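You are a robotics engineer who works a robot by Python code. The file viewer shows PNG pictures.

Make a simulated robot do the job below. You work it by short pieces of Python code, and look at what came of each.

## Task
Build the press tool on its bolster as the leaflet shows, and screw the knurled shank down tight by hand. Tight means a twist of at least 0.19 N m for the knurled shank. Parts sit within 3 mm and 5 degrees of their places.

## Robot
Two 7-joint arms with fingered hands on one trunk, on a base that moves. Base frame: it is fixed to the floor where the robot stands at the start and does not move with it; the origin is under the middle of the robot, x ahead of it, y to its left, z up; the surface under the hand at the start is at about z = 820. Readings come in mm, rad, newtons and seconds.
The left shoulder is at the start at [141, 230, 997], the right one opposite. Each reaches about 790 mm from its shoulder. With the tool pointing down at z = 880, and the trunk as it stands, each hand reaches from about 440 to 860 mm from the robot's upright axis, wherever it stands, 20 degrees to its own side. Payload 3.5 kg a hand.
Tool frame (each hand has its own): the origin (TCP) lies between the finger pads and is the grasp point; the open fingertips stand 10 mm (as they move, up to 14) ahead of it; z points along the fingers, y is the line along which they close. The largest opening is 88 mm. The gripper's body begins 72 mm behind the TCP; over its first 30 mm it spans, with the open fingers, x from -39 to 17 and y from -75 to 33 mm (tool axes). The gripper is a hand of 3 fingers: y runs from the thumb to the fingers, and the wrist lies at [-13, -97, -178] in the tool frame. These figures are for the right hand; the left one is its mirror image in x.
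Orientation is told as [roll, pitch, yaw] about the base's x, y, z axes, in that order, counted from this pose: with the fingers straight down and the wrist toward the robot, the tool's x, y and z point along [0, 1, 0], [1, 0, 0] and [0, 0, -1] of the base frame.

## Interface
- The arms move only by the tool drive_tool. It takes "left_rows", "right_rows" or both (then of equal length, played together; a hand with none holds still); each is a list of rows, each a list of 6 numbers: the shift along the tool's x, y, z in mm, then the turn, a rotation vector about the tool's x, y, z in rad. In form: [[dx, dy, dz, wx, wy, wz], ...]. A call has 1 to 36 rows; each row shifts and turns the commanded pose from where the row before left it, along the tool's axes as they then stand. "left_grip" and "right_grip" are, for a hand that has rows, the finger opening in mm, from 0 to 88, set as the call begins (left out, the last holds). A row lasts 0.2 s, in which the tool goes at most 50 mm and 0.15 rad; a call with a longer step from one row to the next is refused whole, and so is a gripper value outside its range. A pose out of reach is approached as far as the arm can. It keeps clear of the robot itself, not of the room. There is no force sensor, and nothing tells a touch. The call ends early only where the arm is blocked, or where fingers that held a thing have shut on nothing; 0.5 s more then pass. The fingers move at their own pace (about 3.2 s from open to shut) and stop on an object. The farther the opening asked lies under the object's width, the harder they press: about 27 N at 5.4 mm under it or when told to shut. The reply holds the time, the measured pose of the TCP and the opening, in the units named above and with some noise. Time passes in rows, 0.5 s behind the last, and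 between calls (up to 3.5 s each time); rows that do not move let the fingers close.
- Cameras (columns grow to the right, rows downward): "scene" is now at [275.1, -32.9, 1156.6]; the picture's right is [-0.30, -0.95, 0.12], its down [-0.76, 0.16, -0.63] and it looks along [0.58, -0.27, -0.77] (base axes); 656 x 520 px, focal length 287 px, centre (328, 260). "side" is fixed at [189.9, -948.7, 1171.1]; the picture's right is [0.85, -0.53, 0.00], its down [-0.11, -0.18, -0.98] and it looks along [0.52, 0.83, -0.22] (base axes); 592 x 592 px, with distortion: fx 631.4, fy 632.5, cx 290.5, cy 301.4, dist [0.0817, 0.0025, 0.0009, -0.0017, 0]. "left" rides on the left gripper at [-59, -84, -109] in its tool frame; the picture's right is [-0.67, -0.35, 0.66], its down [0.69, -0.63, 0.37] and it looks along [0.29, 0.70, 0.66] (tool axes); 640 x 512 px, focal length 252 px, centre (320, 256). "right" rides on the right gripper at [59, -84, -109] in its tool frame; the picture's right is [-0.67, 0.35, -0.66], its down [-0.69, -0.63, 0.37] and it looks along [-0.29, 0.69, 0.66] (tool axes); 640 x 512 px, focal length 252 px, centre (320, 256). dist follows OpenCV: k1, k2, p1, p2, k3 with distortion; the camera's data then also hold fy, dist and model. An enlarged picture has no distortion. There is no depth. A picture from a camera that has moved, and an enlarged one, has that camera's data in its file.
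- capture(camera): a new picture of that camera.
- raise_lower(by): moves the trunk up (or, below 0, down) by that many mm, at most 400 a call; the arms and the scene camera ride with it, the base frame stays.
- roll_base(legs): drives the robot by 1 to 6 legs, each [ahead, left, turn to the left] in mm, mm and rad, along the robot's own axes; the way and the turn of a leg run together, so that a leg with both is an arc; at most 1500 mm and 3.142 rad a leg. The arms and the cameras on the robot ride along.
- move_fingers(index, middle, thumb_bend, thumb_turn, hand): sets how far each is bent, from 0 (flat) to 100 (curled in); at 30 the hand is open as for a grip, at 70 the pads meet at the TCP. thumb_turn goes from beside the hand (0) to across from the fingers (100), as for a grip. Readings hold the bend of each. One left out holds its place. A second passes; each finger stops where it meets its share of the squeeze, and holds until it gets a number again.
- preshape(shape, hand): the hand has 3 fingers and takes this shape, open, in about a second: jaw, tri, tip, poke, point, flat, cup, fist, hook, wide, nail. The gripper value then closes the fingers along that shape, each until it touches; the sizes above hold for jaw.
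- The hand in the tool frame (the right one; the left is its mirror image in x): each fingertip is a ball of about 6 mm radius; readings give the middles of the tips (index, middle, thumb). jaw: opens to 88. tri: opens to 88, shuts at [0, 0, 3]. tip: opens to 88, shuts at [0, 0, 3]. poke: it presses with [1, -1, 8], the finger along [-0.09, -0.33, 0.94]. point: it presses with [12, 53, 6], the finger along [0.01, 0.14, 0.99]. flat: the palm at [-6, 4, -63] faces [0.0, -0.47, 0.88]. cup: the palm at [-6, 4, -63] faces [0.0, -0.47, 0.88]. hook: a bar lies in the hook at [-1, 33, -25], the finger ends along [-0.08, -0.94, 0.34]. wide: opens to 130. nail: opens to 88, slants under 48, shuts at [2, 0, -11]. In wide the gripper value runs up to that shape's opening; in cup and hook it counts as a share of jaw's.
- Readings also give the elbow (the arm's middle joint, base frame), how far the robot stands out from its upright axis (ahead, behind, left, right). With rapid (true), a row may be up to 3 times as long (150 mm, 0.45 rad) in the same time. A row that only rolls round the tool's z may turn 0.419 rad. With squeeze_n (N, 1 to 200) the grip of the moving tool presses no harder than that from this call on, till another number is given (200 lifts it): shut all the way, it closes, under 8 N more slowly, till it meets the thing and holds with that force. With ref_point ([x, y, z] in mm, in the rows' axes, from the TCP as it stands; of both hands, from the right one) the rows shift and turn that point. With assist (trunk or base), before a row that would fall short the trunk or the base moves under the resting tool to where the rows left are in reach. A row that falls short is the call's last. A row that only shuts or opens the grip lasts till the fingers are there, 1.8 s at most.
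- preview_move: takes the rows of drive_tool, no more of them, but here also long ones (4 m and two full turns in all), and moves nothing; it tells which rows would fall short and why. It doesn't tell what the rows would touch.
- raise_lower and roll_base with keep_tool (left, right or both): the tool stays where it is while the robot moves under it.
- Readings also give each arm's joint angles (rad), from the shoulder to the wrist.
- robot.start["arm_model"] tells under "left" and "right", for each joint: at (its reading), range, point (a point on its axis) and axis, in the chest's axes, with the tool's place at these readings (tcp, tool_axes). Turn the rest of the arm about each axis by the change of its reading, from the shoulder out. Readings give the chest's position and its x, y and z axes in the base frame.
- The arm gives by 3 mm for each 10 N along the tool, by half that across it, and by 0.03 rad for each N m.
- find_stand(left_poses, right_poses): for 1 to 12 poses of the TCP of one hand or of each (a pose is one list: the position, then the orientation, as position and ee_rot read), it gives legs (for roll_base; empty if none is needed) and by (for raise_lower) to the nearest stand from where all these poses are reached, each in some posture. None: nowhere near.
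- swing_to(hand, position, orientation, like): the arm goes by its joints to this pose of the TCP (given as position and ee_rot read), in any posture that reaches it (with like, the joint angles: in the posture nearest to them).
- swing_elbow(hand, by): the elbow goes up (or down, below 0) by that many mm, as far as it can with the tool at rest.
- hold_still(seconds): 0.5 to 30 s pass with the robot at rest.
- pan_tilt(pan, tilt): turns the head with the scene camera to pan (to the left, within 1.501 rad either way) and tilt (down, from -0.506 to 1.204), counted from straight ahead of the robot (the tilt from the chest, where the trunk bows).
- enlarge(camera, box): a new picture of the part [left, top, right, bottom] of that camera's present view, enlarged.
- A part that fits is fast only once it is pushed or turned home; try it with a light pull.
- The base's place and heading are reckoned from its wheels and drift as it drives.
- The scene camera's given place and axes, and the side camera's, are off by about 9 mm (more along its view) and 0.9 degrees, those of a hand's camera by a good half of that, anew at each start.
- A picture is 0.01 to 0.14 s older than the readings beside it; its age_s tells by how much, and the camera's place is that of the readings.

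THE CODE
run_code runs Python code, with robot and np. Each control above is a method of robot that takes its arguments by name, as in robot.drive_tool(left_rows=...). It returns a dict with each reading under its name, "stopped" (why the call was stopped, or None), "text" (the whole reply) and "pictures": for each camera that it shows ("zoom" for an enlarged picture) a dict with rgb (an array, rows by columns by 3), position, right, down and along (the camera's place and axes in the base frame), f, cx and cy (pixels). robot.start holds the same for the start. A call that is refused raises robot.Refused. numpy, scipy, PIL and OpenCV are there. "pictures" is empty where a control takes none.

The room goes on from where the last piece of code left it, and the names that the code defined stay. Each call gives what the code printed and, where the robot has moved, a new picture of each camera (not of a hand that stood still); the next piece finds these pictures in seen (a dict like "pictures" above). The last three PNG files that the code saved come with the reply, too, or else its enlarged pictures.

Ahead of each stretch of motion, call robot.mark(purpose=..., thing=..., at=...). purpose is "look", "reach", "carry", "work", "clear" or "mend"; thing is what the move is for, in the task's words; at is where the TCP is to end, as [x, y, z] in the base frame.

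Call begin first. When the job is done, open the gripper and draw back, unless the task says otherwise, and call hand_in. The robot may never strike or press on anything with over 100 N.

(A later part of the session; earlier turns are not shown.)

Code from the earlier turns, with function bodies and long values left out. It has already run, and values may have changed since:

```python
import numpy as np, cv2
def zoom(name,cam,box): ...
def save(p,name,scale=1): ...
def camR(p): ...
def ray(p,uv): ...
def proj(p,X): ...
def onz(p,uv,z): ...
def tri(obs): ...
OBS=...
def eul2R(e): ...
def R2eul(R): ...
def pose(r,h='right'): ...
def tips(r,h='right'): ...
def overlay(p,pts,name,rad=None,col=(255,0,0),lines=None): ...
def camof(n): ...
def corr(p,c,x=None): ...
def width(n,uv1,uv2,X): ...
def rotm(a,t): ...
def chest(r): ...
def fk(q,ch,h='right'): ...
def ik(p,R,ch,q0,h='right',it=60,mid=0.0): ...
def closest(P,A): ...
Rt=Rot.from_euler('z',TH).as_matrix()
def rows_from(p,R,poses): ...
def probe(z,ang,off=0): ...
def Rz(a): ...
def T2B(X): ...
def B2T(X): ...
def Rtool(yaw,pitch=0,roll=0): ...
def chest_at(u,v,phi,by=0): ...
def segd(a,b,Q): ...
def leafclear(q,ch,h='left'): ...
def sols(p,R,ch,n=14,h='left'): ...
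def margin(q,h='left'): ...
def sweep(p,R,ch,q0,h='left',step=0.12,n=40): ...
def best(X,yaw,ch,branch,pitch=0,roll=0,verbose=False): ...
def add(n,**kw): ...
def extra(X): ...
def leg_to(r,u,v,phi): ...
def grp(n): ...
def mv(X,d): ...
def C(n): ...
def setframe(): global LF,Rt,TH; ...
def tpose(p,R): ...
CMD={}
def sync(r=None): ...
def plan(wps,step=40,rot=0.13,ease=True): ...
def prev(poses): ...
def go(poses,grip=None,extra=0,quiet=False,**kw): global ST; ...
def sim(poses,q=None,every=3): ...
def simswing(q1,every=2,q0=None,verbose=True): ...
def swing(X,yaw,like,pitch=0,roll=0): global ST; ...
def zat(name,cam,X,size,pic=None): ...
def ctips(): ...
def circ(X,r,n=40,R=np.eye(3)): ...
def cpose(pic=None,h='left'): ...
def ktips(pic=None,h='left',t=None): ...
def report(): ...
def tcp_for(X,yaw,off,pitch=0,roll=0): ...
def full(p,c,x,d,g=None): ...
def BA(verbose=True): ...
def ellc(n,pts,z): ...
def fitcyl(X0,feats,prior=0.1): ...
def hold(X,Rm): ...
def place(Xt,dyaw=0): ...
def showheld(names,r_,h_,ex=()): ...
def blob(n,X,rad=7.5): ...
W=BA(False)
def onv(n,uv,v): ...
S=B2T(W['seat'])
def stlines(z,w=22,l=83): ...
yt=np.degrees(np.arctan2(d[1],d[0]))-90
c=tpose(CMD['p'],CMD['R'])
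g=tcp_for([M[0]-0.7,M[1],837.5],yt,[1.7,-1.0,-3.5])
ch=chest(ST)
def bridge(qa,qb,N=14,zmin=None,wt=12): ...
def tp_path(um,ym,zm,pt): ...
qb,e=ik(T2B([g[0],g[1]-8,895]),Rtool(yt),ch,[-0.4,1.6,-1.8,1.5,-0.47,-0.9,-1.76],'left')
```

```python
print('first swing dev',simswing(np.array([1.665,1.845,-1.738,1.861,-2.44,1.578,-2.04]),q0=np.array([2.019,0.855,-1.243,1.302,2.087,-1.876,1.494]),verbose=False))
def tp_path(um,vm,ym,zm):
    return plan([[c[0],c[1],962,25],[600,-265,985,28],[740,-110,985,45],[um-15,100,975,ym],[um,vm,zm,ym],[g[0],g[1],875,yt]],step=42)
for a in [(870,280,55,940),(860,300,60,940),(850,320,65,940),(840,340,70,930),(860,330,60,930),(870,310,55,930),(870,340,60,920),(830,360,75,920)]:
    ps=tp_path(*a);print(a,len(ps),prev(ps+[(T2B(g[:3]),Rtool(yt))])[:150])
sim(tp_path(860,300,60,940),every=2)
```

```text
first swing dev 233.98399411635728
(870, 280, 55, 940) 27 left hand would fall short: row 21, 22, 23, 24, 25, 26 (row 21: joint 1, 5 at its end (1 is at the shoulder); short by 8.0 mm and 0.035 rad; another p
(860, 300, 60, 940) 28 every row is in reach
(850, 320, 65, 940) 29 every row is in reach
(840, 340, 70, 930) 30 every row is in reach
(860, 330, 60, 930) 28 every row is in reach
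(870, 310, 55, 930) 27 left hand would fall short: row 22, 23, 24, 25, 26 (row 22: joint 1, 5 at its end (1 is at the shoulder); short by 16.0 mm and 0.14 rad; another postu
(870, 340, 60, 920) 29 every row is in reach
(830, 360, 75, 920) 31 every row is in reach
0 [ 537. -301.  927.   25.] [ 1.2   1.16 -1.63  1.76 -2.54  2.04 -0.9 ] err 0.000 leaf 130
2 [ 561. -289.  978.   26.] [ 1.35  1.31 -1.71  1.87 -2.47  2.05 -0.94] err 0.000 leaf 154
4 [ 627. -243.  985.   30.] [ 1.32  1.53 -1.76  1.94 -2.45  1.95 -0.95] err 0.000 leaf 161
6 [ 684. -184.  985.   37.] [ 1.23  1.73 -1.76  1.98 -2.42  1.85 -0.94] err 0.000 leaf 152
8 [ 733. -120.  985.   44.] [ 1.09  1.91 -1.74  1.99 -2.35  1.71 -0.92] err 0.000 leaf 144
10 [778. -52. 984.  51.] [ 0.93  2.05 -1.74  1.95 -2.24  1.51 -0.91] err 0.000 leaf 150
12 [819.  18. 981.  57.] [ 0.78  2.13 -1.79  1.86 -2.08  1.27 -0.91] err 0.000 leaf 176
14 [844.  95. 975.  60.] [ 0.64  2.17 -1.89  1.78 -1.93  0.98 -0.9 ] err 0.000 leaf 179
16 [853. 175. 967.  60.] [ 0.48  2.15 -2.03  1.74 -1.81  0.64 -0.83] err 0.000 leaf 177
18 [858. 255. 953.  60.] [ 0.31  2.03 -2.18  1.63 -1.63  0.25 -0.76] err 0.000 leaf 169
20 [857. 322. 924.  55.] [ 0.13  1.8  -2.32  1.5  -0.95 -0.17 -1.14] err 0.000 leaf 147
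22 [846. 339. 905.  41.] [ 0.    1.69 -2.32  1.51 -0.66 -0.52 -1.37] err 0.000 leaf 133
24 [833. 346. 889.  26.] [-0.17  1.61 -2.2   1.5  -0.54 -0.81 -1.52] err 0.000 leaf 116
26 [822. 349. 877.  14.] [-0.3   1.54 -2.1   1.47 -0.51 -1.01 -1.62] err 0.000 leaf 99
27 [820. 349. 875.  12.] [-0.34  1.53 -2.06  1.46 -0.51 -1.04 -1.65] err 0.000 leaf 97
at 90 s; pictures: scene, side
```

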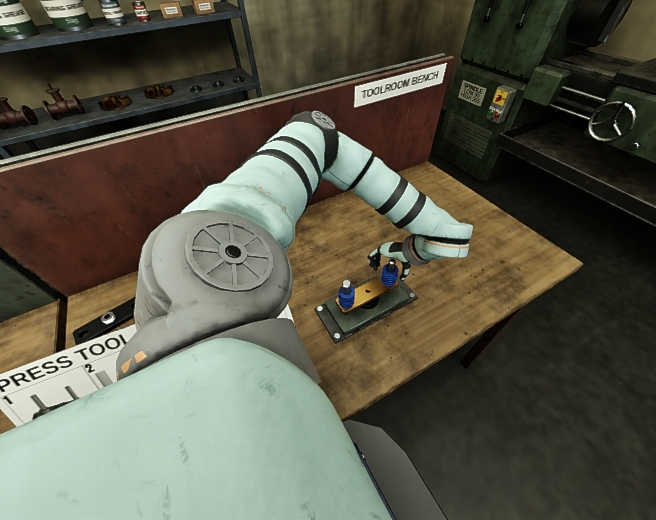

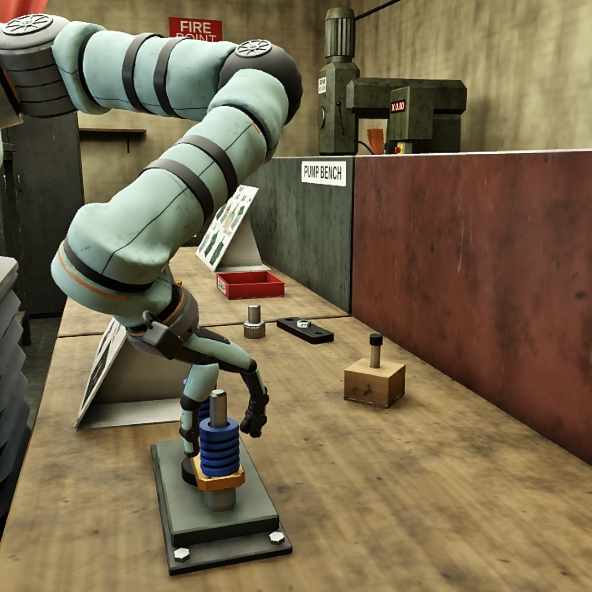

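```python
robot.mark(purpose='reach',thing='top plate',at=list(map(float,T2B(g[:3]))))
go(tp_path(850,320,65,940),grip=72)
zat('sd_t27','side',W['tpM']+[0,0,10],110);zat('l27_tp','left',W['tpM'],300)
overlay(C('sd_t27'),ctips(),'a.png',6);overlay(C('l27_tp'),[W[k] for k in['tpS','tpM','tpL']],'b.png')
```

```text
t 97.6 stopped None
 read [823.22 346.89 876.2   11.77   0.17  -0.06]
 cam  [824.31 348.16 876.41  11.63   0.26  -0.01]
 cmd  [820.   348.74 875.    11.77   0.     0.  ]
 gap 74.1 tips [[-4.8, 42.2, 4.0], [8.8, 42.4, 3.3], [-0.2, -42.6, 2.9]] bend [37.0, 37.0, 37.0, 99.0]
 q [-0.902, 1.536, -1.257, 1.417, -0.665, -0.803, -1.901] elbow [ 675.  171. 1281.] leaf 100
at 98 s; pictures: scene, left, side, a.png, b.png
```

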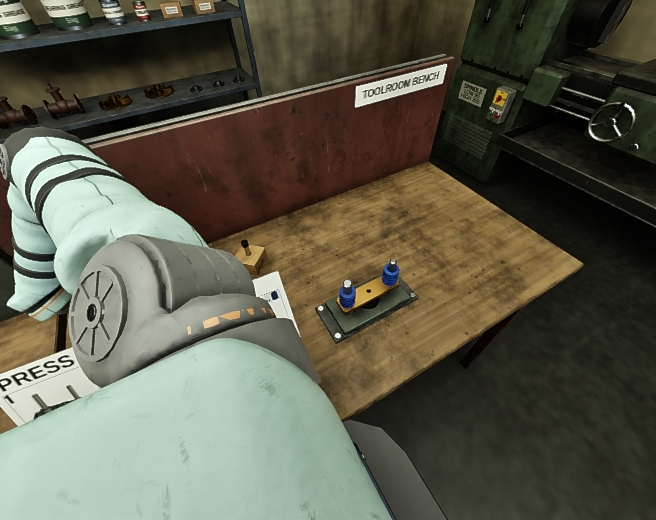

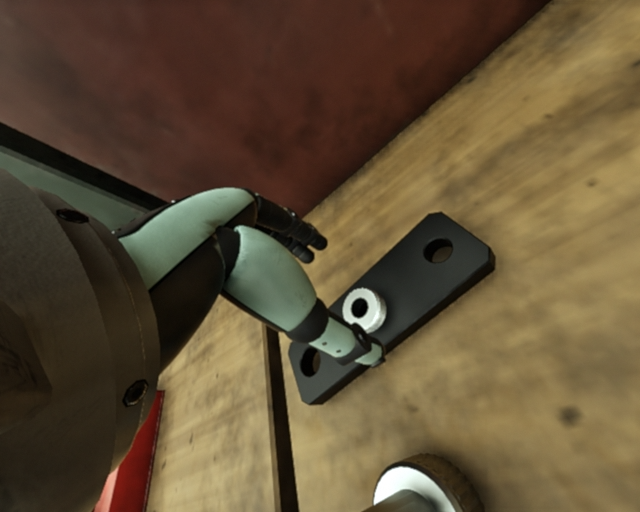

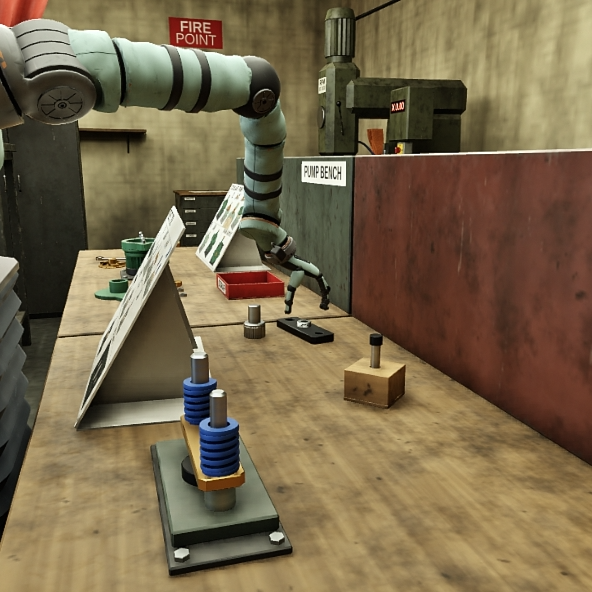

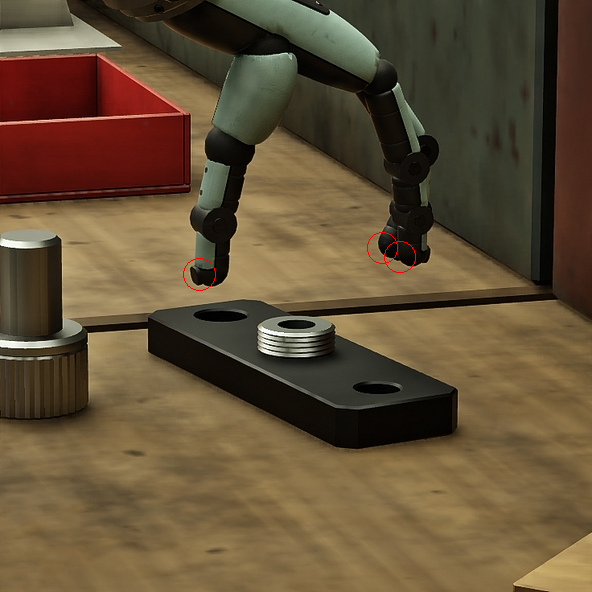

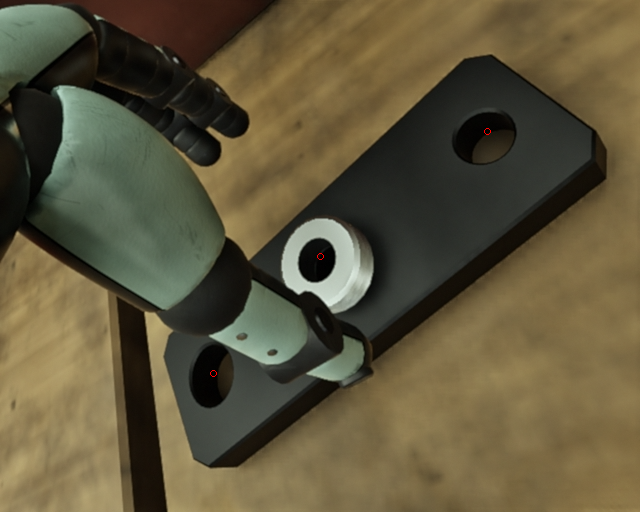

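```python
CMD['p'],CMD['R']=cpose()
cS=ellc('l27_tp',[(452,141),(490,108),(517,131),(478,165)],837.5)[1];cM=ellc('l27_tp',[(298,262),(319,238),(336,258),(314,283)],847.5)[1];cL=onz(C('l27_tp'),(211.5,376),837.5)
print(B2T(cS),B2T(cM),B2T(cL),[B2T(onz(C('l27_tp'),uv,837.5)).round(1) for uv in [(465,59),(492,55),(593,130),(595,158),(212,465),(194,459)]])
M=B2T((cS+cM+cL)/3);d=B2T(cL-cS);yt=np.degrees(np.arctan2(d[1],d[0]))-90;print(M,yt)
g=tcp_for([M[0],M[1],837.5],yt,[1.7,-1.0,-3.8])
go(plan([[g[0],g[1],856,yt],g],step=12),quiet=True)
go([],grip=0,extra=4,squeeze_n=27)
zat('sd_t28','side',W['tpM']+[0,0,10],110);zat('l28_tp','left',W['tpM'],330)
def back_path(um,vm,ym,zm):
    return plan([[g[0]+2,g[1]-1,868,yt+3],[um,vm,zm,ym],[um-8,100,980,ym-5],[750,-120,1000,35],[630,-225,1003,10],[S[0]+1,S[1]-1.5,985,0]],step=38,rot=0.13)
for a in [(850,320,65,940),(850,310,60,940),(855,320,60,935),(840,340,70,930)]:
    ps=back_path(*a);print(a,len(ps),prev(ps+[(ps[-1][0]-[0,0,45],ps[-1][1])])[:150])
```

```text
[831.605 291.174 837.5  ] [819.169 351.713 847.5  ] [806.091 411.918 837.5  ] [array([858.8, 282.7, 837.5]), array([854.2, 275.9, 837.5]), array([816.3, 268.3, 837.5]), array([809.5, 272.1, 837.5]), array([779.3, 418.7, 837.5]), array([783.2, 426.5, 837.5])]
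[818.955 351.602 840.833] 11.931483895714365
t 101.7 stopped None
 read [818.77 349.36 831.3   11.71  -0.29  -0.  ]
 cam  [820.88 349.43 833.04  11.53  -0.31   0.09]
 cmd  [820.28 350.15 833.7   11.93   0.     0.  ]
 gap 39.9 tips [[-3.7, 28.5, 2.9], [8.7, 29.1, 3.0], [0.4, -29.5, 2.9]] bend [49.0, 49.0, 54.0, 100.0]
 q [-0.82, 1.412, -1.265, 1.299, -0.623, -0.761, -2.005] elbow [ 665.  188. 1250.] leaf 86
(850, 320, 65, 940) 29 every row is in reach
(850, 310, 60, 940) 28 left hand would fall short: row 9, 12, 14, 19, 28, 29 (row 9: joint 7 at its end (1 is at the shoulder); short by 13.0 mm and 0.0 rad; another posture
(855, 320, 60, 935) 29 left hand would fall short: row 9, 10, 11, 12, 13, 14, 15, 16, 27, 28, 29 (row 9: the arm can't take that pose from this posture; short by 7.0 mm and 
(840, 340, 70, 930) 31 every row is in reach
at 102 s; pictures: scene, left, side, 354_zoom.png, 356_zoom.png
```

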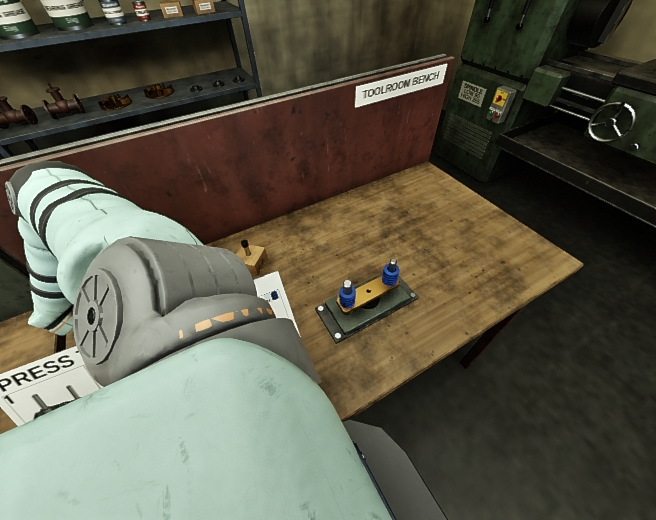

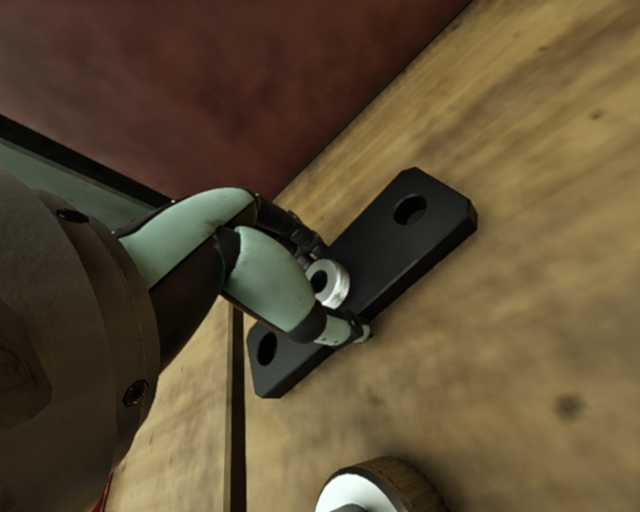

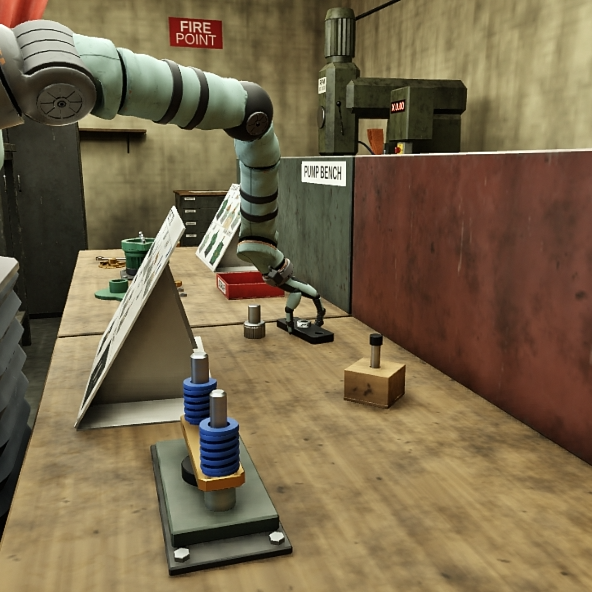

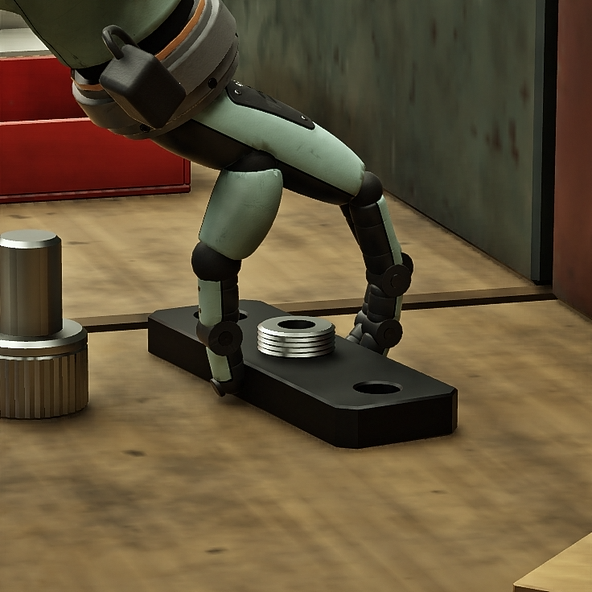

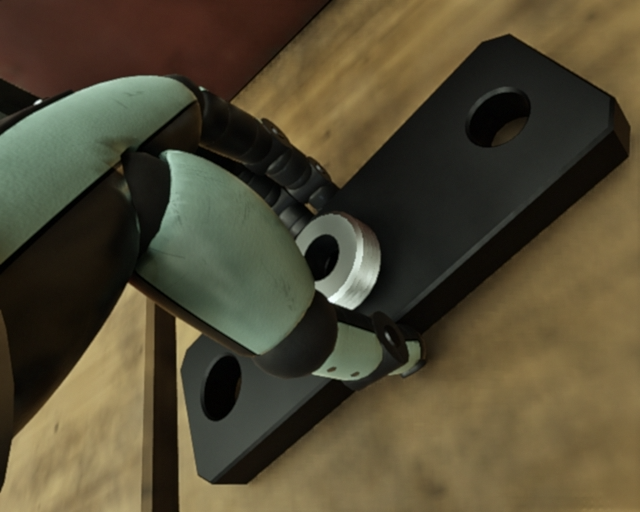

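```python
robot.mark(purpose='carry',thing='top plate',at=list(map(float,T2B([S[0],S[1],940]))))
go(plan([[g[0]+1.5,g[1]-0.5,862,yt+2]],step=9))
zat('sd_t29','side',CMD['p'],110);zat('l29_tp','left',CMD['p']+[0,0,14],330)
def back_path(um,vm,ym,zm):
    return plan([[um,vm,zm,ym],[um,100,980,ym-8],[750,-120,1000,35],[630,-225,1003,10],[S[0]+1,S[1]-1.5,985,0]],step=36,rot=0.12)
for a in [(850,320,65,940),(845,330,68,935),(840,340,70,930),(840,340,74,930)]:
    ps=back_path(*a);print(a,len(ps),prev(ps+[(ps[-1][0]-[0,0,45],ps[-1][1])])[:150])
q=sim(back_path(840,340,70,930))
```

```text
t 103.8 stopped None
 read [821.07 350.46 860.9   13.83  -0.11   0.11]
 cam  [820.87 349.3  860.3   13.88  -0.02   0.26]
 cmd  [821.78 349.65 862.    13.93   0.     0.  ]
 gap 39.4 tips [[-4.1, 28.7, 4.1], [8.7, 29.1, 3.0], [1.2, -29.0, 2.6]] bend [49.0, 49.0, 54.0, 100.0]
 q [-0.873, 1.508, -1.26, 1.41, -0.604, -0.78, -1.957] elbow [ 672.  176. 1273.] leaf 96
(850, 320, 65, 940) 30 every row is in reach
(845, 330, 68, 935) 31 every row is in reach
(840, 340, 70, 930) 32 every row is in reach
(840, 340, 74, 930) 32 every row is in reach
0 [822. 350. 864.  16.] [-0.84  1.56 -1.31  1.47 -0.56 -0.78 -1.94] err 0.000 leaf 97
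3 [828. 349. 878.  34.] [-0.71  1.66 -1.44  1.53 -0.43 -0.56 -1.85] err 0.000 leaf 115
6 [835. 347. 898.  54.] [-0.58  1.75 -1.55  1.54 -0.32 -0.23 -1.81] err 0.000 leaf 142
9 [840. 325. 939.  70.] [-0.15  1.9  -1.95  1.56 -0.55  0.09 -1.53] err 0.000 leaf 157
12 [840. 223. 962.  67.] [-0.05  2.1  -1.73  1.75 -1.54  0.42 -0.77] err 0.000 leaf 172
15 [840. 120. 977.  63.] [-0.03  2.18 -1.43  1.81 -1.68  0.75 -0.82] err 0.000 leaf 176
18 [824.  18. 989.  55.] [-0.01  2.18 -1.13  1.86 -1.85  1.06 -0.86] err 0.000 leaf 176
21 [778. -76. 998.  42.] [-0.01  2.1  -0.81  1.96 -2.1   1.37 -0.91] err 0.000 leaf 155
24 [ 718. -161. 1001.   27.] [ 0.06  1.84 -0.54  2.03 -2.52  1.85 -1.18] err 0.000 leaf 143
27 [ 635. -224. 1003.   11.] [ 0.55  1.62 -0.85  2.14 -2.85  2.18 -1.4 ] err 0.001 leaf 130
30 [ 545. -240.  988.    1.] [ 1.1   1.46 -1.46  2.25 -2.85  2.18 -1.2 ] err 0.002 leaf 133
31 [ 534. -240.  985.    0.] [ 1.15  1.42 -1.52  2.26 -2.84  2.17 -1.16] err 0.000 leaf 136
at 104 s; pictures: scene, left, side, 365_zoom.png, 367_zoom.png
```

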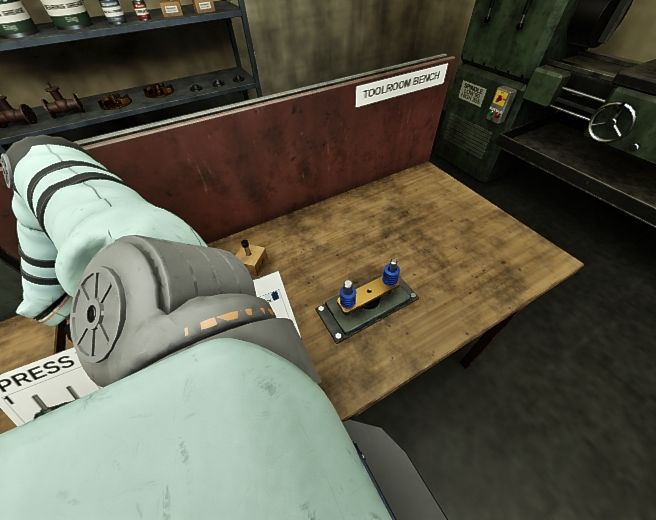

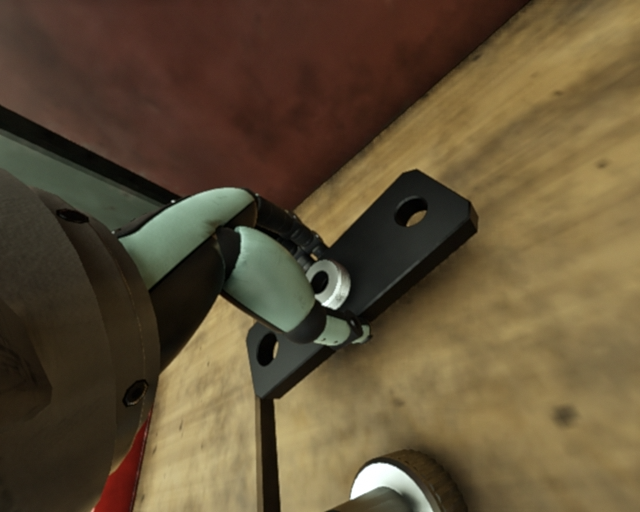

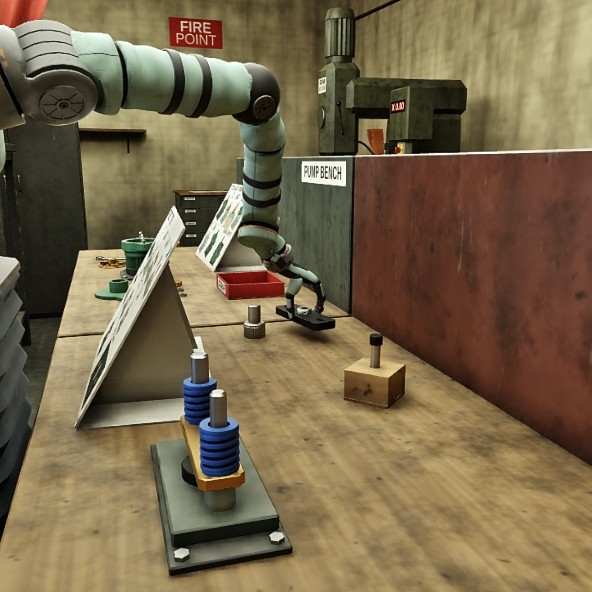

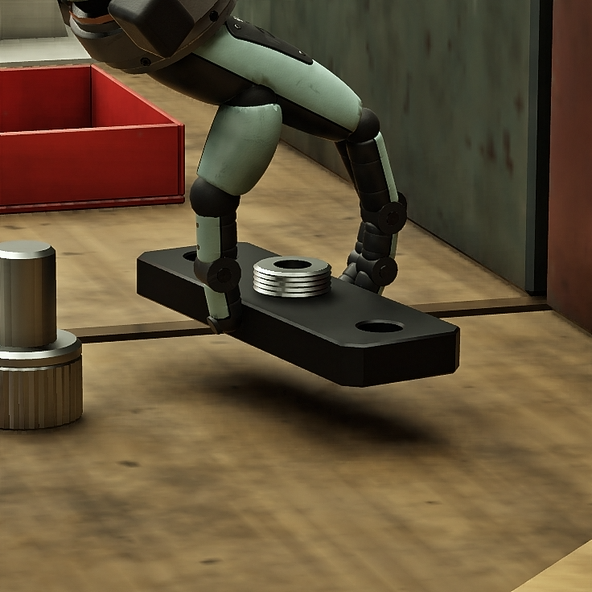

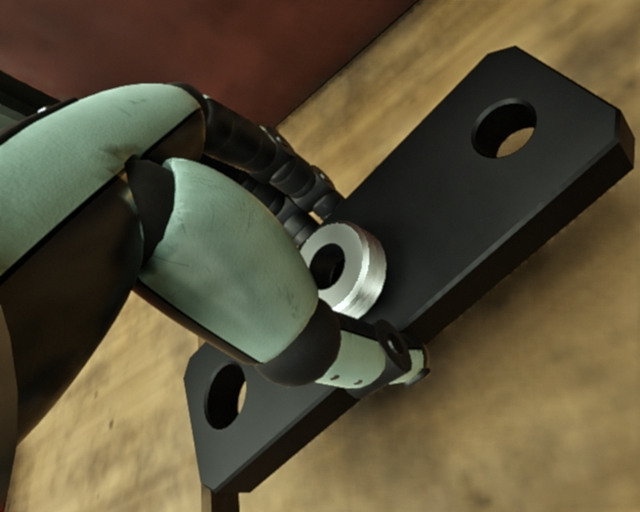

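```python
go(back_path(845,330,68,935))
zat('sd_t30','side',CMD['p']-[0,10,10],120);zat('l30_tp','left',CMD['p']+[0,0,14],330);zat('s30_tp','scene',W['seat']+[0,0,70],130)
```

```text
t 111.5 stopped None
 read [ 530.73 -240.09  982.4     0.25   -0.57    0.23]
 cam  [ 532.03 -239.9   982.92    0.07   -0.54    0.31]
 cmd  [ 533.63 -239.96  985.      0.      0.      0.  ]
 gap 38.6 tips [[-4.1, 28.7, 4.1], [9.1, 29.1, 4.2], [1.0, -28.5, 2.5]] bend [49.0, 49.0, 55.0, 100.0]
 q [1.129, 1.435, -1.531, 2.278, -2.864, 2.161, -1.14] elbow [ 649.  -95. 1289.] leaf 130
at 111 s; pictures: scene, left, side, 376_zoom.png, 378_zoom.png, 380_zoom.png
```

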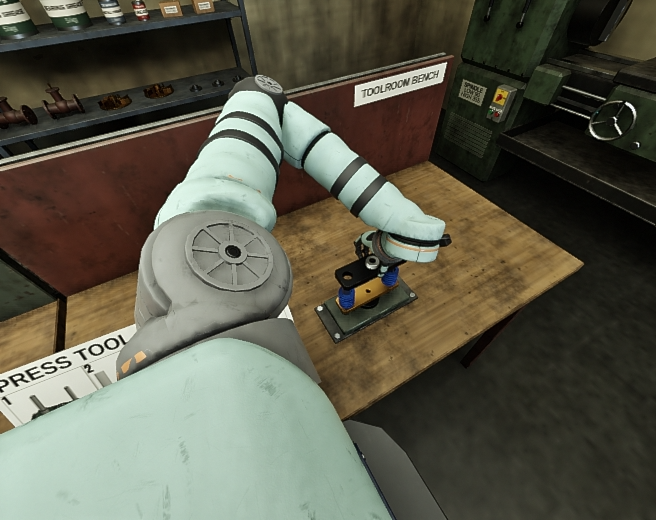

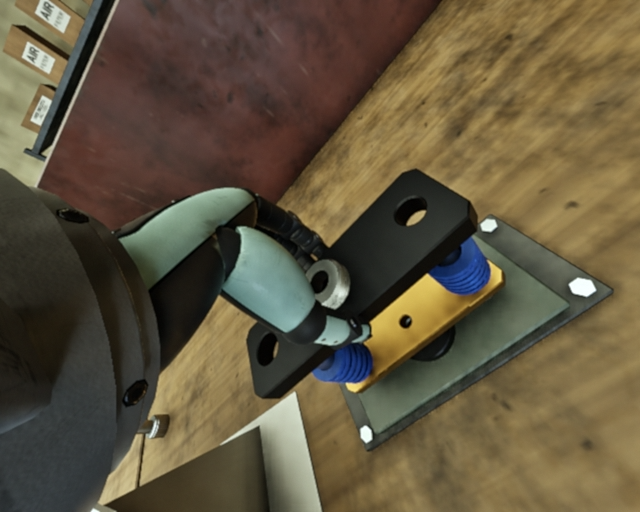

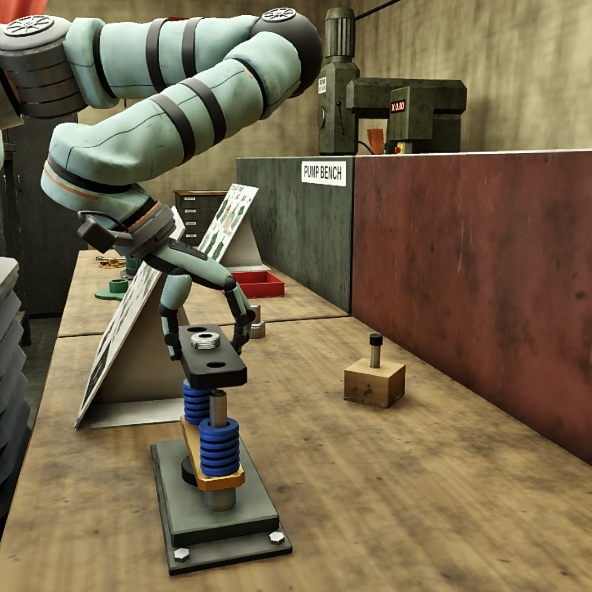

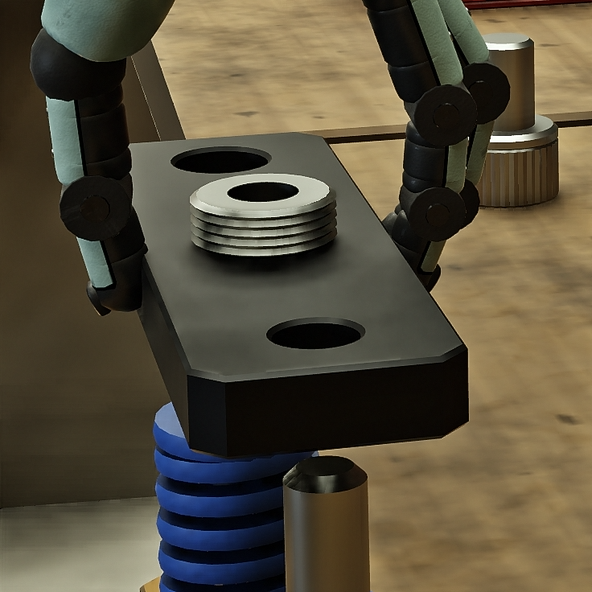

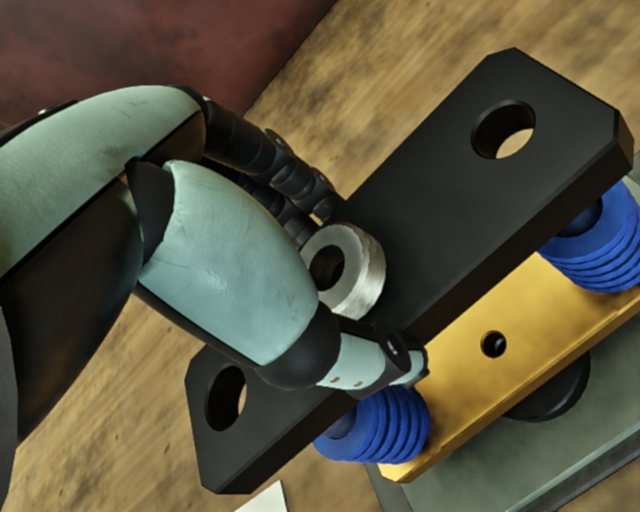

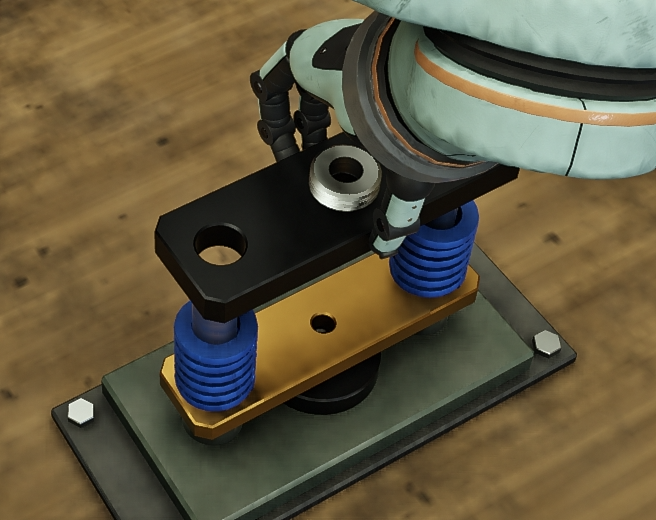

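```python
for b in ['bolt2','bolt3','bolt4']:
    zat('l30_'+b,'left',W[b],160);add('l30_'+b,**{b:blob('l30_'+b,W[b])})
add('s30_tp',bolt1=(80.5,409.5),bolt4=(548,341),kL=(221,244.5),kM=(346,170),stMS=(323,323))
add('sd_t30',kL=(221,159.5),kM=(263,192),kS=(316,333))
add('l30_tp',kS=tuple(ellc('l30_tp',[(470,136),(512,99),(536,122),(495,160)],986)[0]),kM=(326,266),kL=(225,397),stMS=(493.5,344))
W=BA(False)
for k in ['kL','kM','kS','pA','pB','seat','stMS']: print(k,B2T(W[k]).round(2),tri([(C(n),uv) for n,uv in OBS[k]])[1])
vv=B2T(W['kS'])[1]-19.5
a,b=onv('sd_t30',(226,383),vv),onv('sd_t30',(442,363),vv);print(a,b,onv('sd_t30',(228,456),vv))
```

```text
l30_bolt2 blob [316.3 257. ] pred [322.4 259.2] area mm2 130
l30_bolt3 blob [315.3 257.2] pred [322.2 257.6] area mm2 134
l30_bolt4 blob [410.  260.5] pred [421.5 259.2] area mm2 180
rms 0.49 max 2.4 ('s0_base', (542, 379)) {0: array([ 2.444, -4.12 ,  0.03 ]), 1: array([0., 0., 0.])}
kL [ 530.62 -177.06  986.59] [0.1, 0.3, 0.2]
kM [ 531.4  -239.55  995.87] [0.2, 0.1, 0.2]
kS [ 531.59 -301.32  984.85] [0.0, 0.0]
pA [ 532.67 -176.11  958.02] [0.3, 0.3, 0.1, 0.3, 0.6, 0.3, 0.5, 0.1, 0.1, 0.1]
pB [ 532.86 -300.3   957.92] [0.4, 0.3, 0.4, 0.5, 0.5, 0.3, 0.1, 0.1]
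seat [ 532.73 -238.25  857.82] [0.4, 0.2, 0.4, 0.5, 0.4, 0.5, 0.4, 0.3, 0.2]
stMS [ 532.75 -238.11  880.65] [0.1, 0.1]
[ 511.93  -320.817  983.295] [ 551.604 -320.817  983.392] [ 511.859 -320.817  969.4  ]
at 111 s; pictures: 383_zoom.png, 385_zoom.png, 387_zoom.png
```

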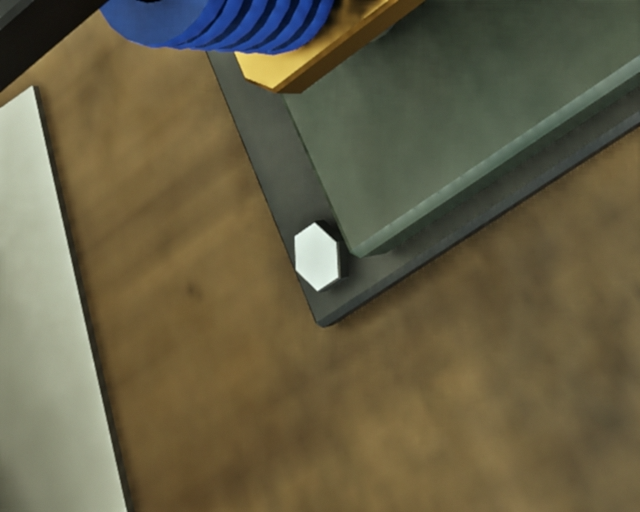

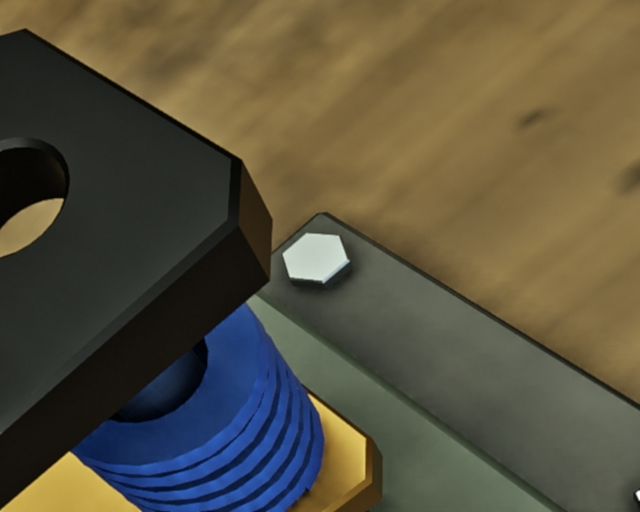

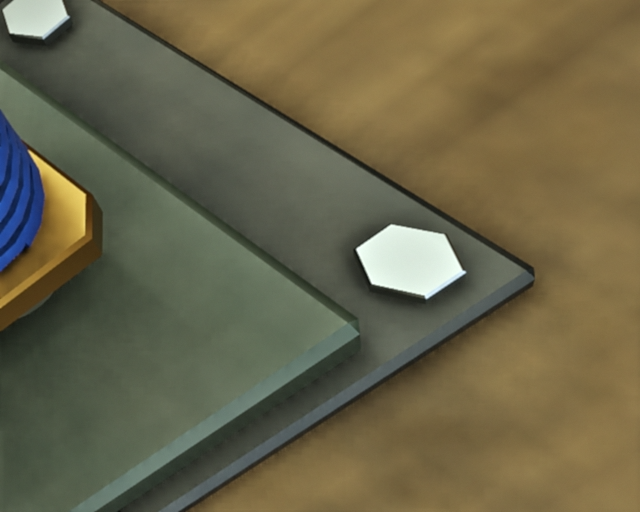

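```python
ey=W['kL']-W['kS'];ey/=np.linalg.norm(ey);ex=T2B(b-a);ex-=ey*(ex@ey);ex/=np.linalg.norm(ex);ez=np.cross(ex,ey)
Rm=np.array([ex,ey,ez]).T@Rt.T;print(B2T(ez))
hold((W['kL']+W['kM']-ez*10+W['kS'])/3-ez*16,Rm);S=B2T(W['seat'])
g=place([S[0],S[1],961],0.09);print(g)
go(plan([g,place([S[0],S[1],940],0.09)],step=5))
zat('sd_t31','side',CMD['p']-[0,10,10],120);zat('l31_tp','left',CMD['p']+[0,0,14],330);zat('s31_tp','scene',W['seat']+[0,0,70],130)
```

```text
[-0.002 -0.014  1.   ]
[ 535.142 -238.974  976.233   -0.359    0.14    -0.801]
t 113.3 stopped None
 read [ 531.9  -239.38  951.7    -0.26   -0.17   -0.69]
 cam  [ 534.9  -239.07  953.24   -0.47   -0.19   -0.54]
 cmd  [ 535.14 -238.97  955.23   -0.36    0.14   -0.8 ]
 gap 38.6 tips [[-4.1, 28.7, 4.1], [9.6, 29.5, 4.0], [1.0, -28.5, 2.5]] bend [49.0, 49.0, 55.0, 100.0]
 q [1.136, 1.393, -1.644, 2.239, -2.868, 2.037, -1.019] elbow [ 648. -105. 1284.] leaf 119
at 113 s; pictures: scene, left, side, 391_zoom.png, 393_zoom.png, 395_zoom.png
```

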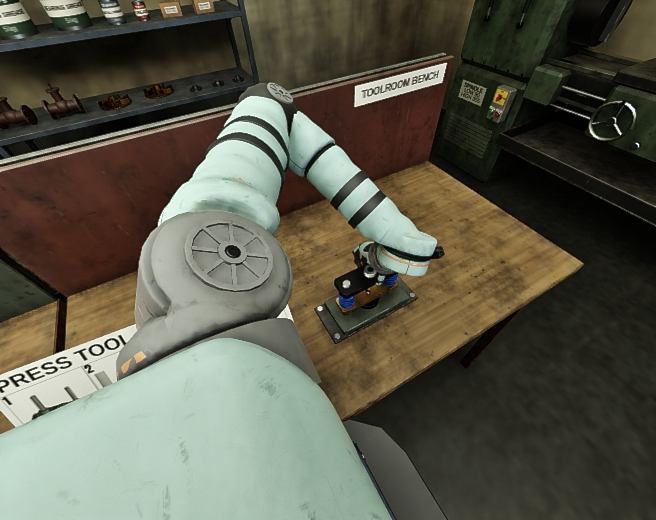

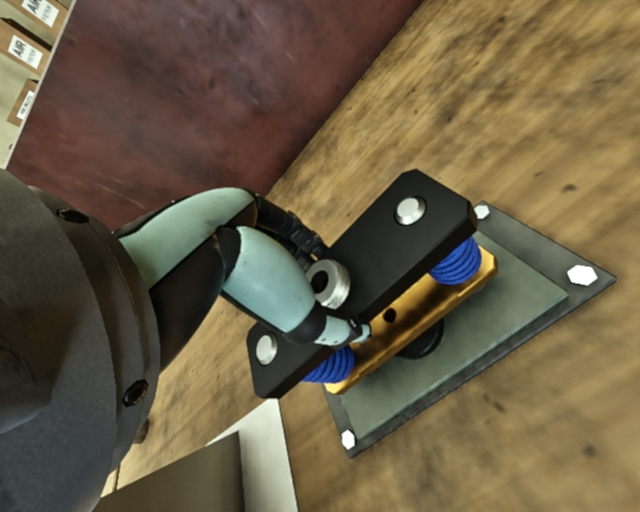

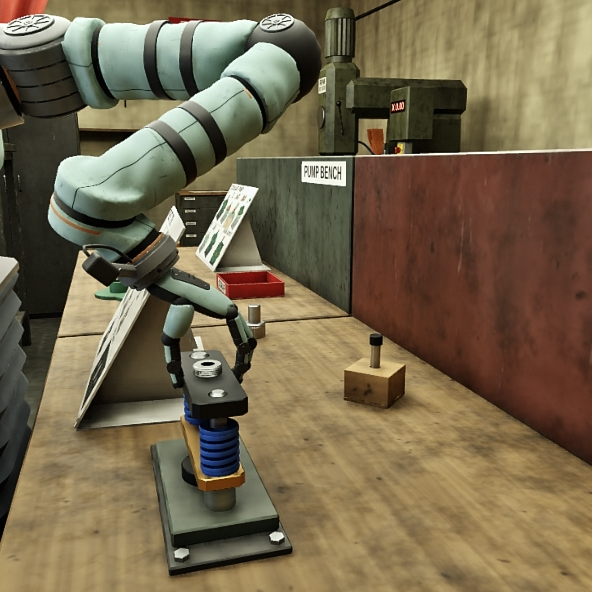

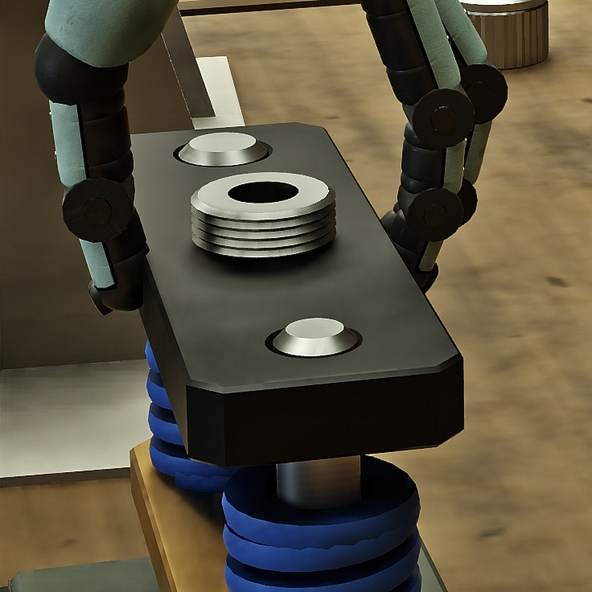

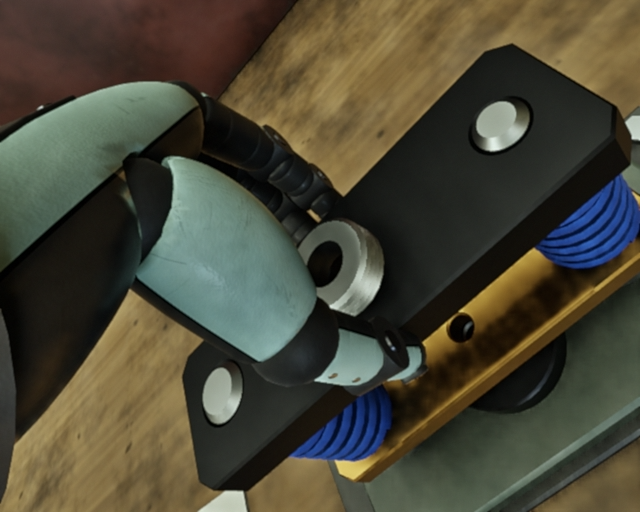

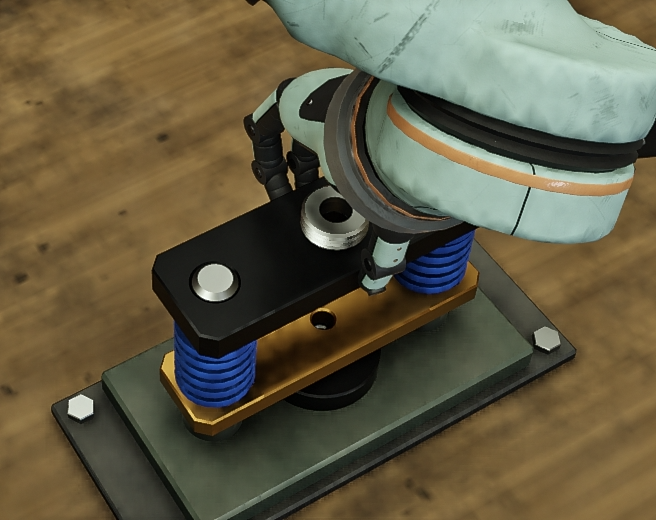

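```python
go(plan([place([S[0],S[1],925.6],0.09)],step=6),quiet=True)
robot.mark(purpose='clear',thing='top plate',at=list(map(float,CMD['p']+[0,0,40])))
go([],grip=64,extra=1)
zat('sd_t32','side',CMD['p']-[0,20,25],140);zat('s32_tp','scene',W['seat']+[0,0,70],130)
overlay(C('sd_t32'),None,'a.png',lines=stlines(942.6,24,81)+[circ(T2B([S[0],S[1],952.6]),7.4)]);overlay(C('s32_tp'),None,'b.png',lines=stlines(942.6,24,81)+[circ(T2B([S[0],S[1],952.6]),7.4)])
p,R=cpose();CMD['p']=(CMD['p']+p)/2
PU=B2T(W['punch']);g=tcp_for(PU,35,[1.5,-1.2,-4.0]);c=tpose(CMD['p'],CMD['R'])
ps=plan([[c[0]+2,c[1],972,1],[620,-215,985,12],[770,-70,965,30],[g[0],g[1],940,35]],step=32);print(len(ps),prev(ps+[(T2B(g[:3]),Rtool(35))]));q=sim(ps)
```

```text
t 116.7 stopped None
 read [ 532.36 -239.98  938.3    -0.44   -0.23   -0.69]
 cam  [ 533.79 -238.95  936.64   -0.43   -0.13   -0.55]
 cmd  [ 535.14 -238.97  940.83   -0.36    0.14   -0.8 ]
 gap 64.3 tips [[-4.9, 38.2, 4.9], [9.0, 38.1, 2.9], [-0.4, -39.1, 2.1]] bend [41.0, 41.0, 42.0, 99.0]
 q [1.134, 1.363, -1.688, 2.203, -2.864, 1.986, -0.977] elbow [ 643. -112. 1279.] leaf 113
15 every row is in reach
0 [ 535. -239.  949.   -0.] [ 1.2   1.38 -1.71  2.22 -2.82  2.   -0.99] err 0.000 leaf 125
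3 [ 592. -225.  984.    9.] [ 1.27  1.58 -1.73  2.21 -2.68  1.94 -1.04] err 0.000 leaf 137
6 [ 672. -179.  983.   18.] [ 1.14  1.8  -1.71  2.15 -2.6   1.77 -1.04] err 0.000 leaf 123
9 [ 733. -110.  973.   26.] [ 0.94  1.97 -1.68  2.12 -2.51  1.52 -0.97] err 0.000 leaf 108
12 [796. -45. 953.  33.] [ 0.73  2.03 -1.7   1.96 -2.37  1.22 -0.89] err 0.000 leaf 128
14 [817. -25. 940.  35.] [ 0.63  2.01 -1.68  1.88 -2.32  1.11 -0.86] err 0.000 leaf 141
at 117 s; pictures: scene, left, side, a.png, b.png
```

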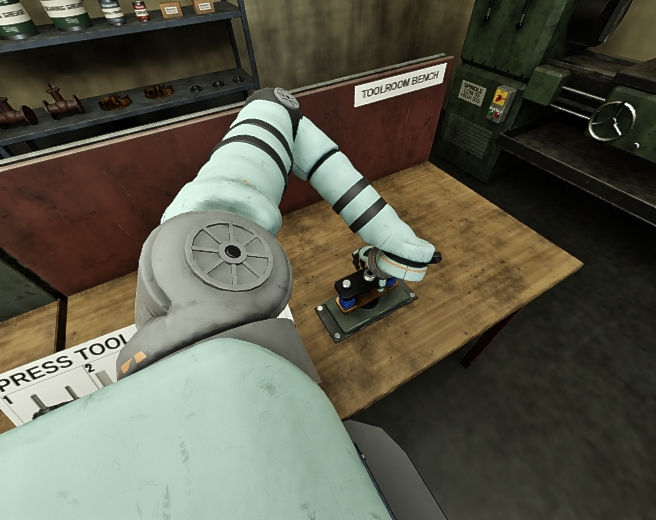

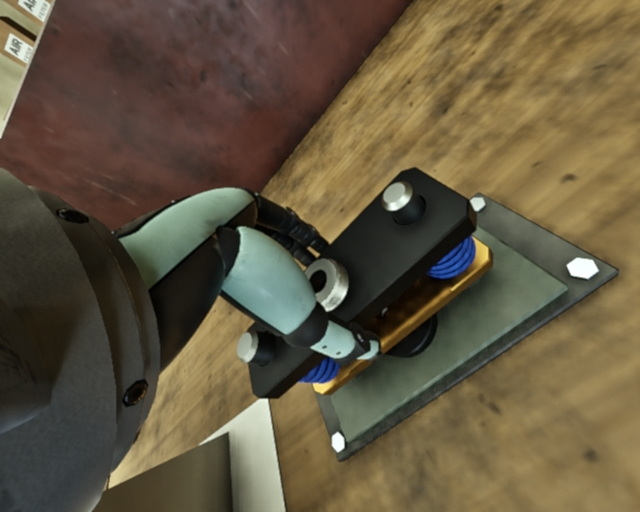

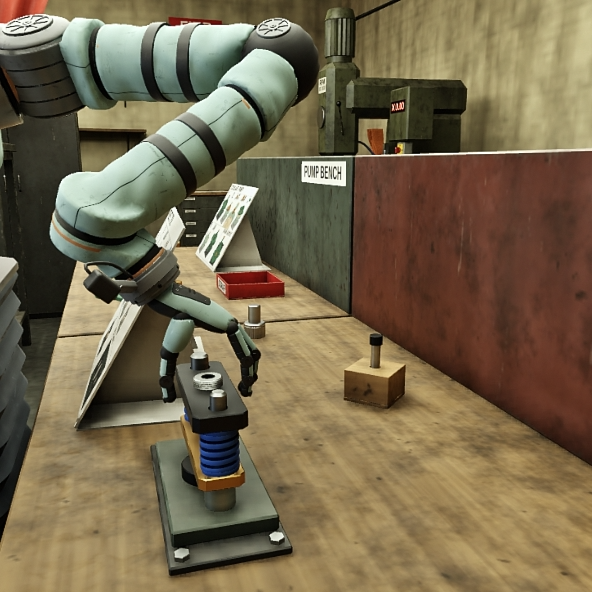

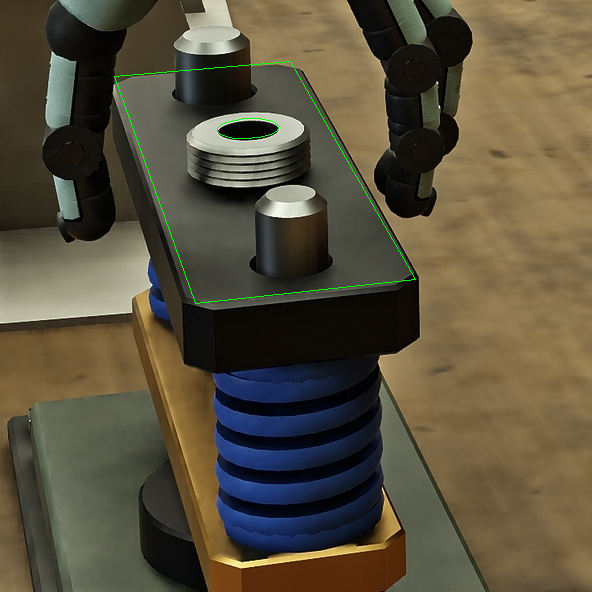

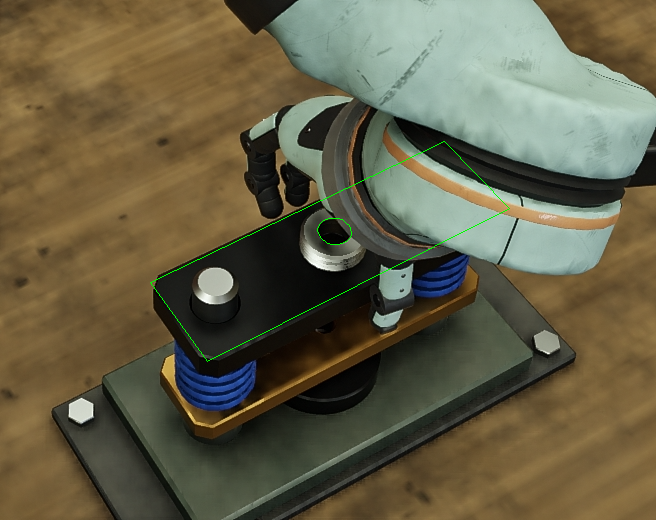

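```python
robot.mark(purpose='reach',thing='punch',at=list(map(float,T2B(g[:3]))))
go(ps)
zat('sd_t33','side',W['punch'],100);zat('l33_pu','left',W['punch'],130);zat('s33_tp','scene',W['seat']+[0,0,70],130)
overlay(C('sd_t33'),ctips(),'a.png',6,lines=[circ(W['punch'],9)]);overlay(C('l33_pu'),None,'b.png',lines=[circ(W['punch'],9)]);overlay(C('s33_tp'),None,'c.png',lines=[circ(T2B([S[0],S[1],952.6]),7.4)])
```

```text
t 120.3 stopped None
 read [814.78 -25.72 939.9   34.69  -0.29   0.06]
 cam  [814.79 -25.46 939.54  34.67  -0.1    0.18]
 cmd  [816.64 -25.21 940.    35.     0.     0.  ]
 gap 64.3 tips [[-4.9, 38.2, 4.9], [9.0, 38.1, 2.9], [-0.4, -39.1, 2.1]] bend [41.0, 41.0, 42.0, 99.0]
 q [0.794, 2.012, -1.859, 1.881, -2.351, 1.098, -0.85] elbow [ 671.   65. 1370.] leaf 141
at 120 s; pictures: scene, left, side, a.png, b.png, c.png
```

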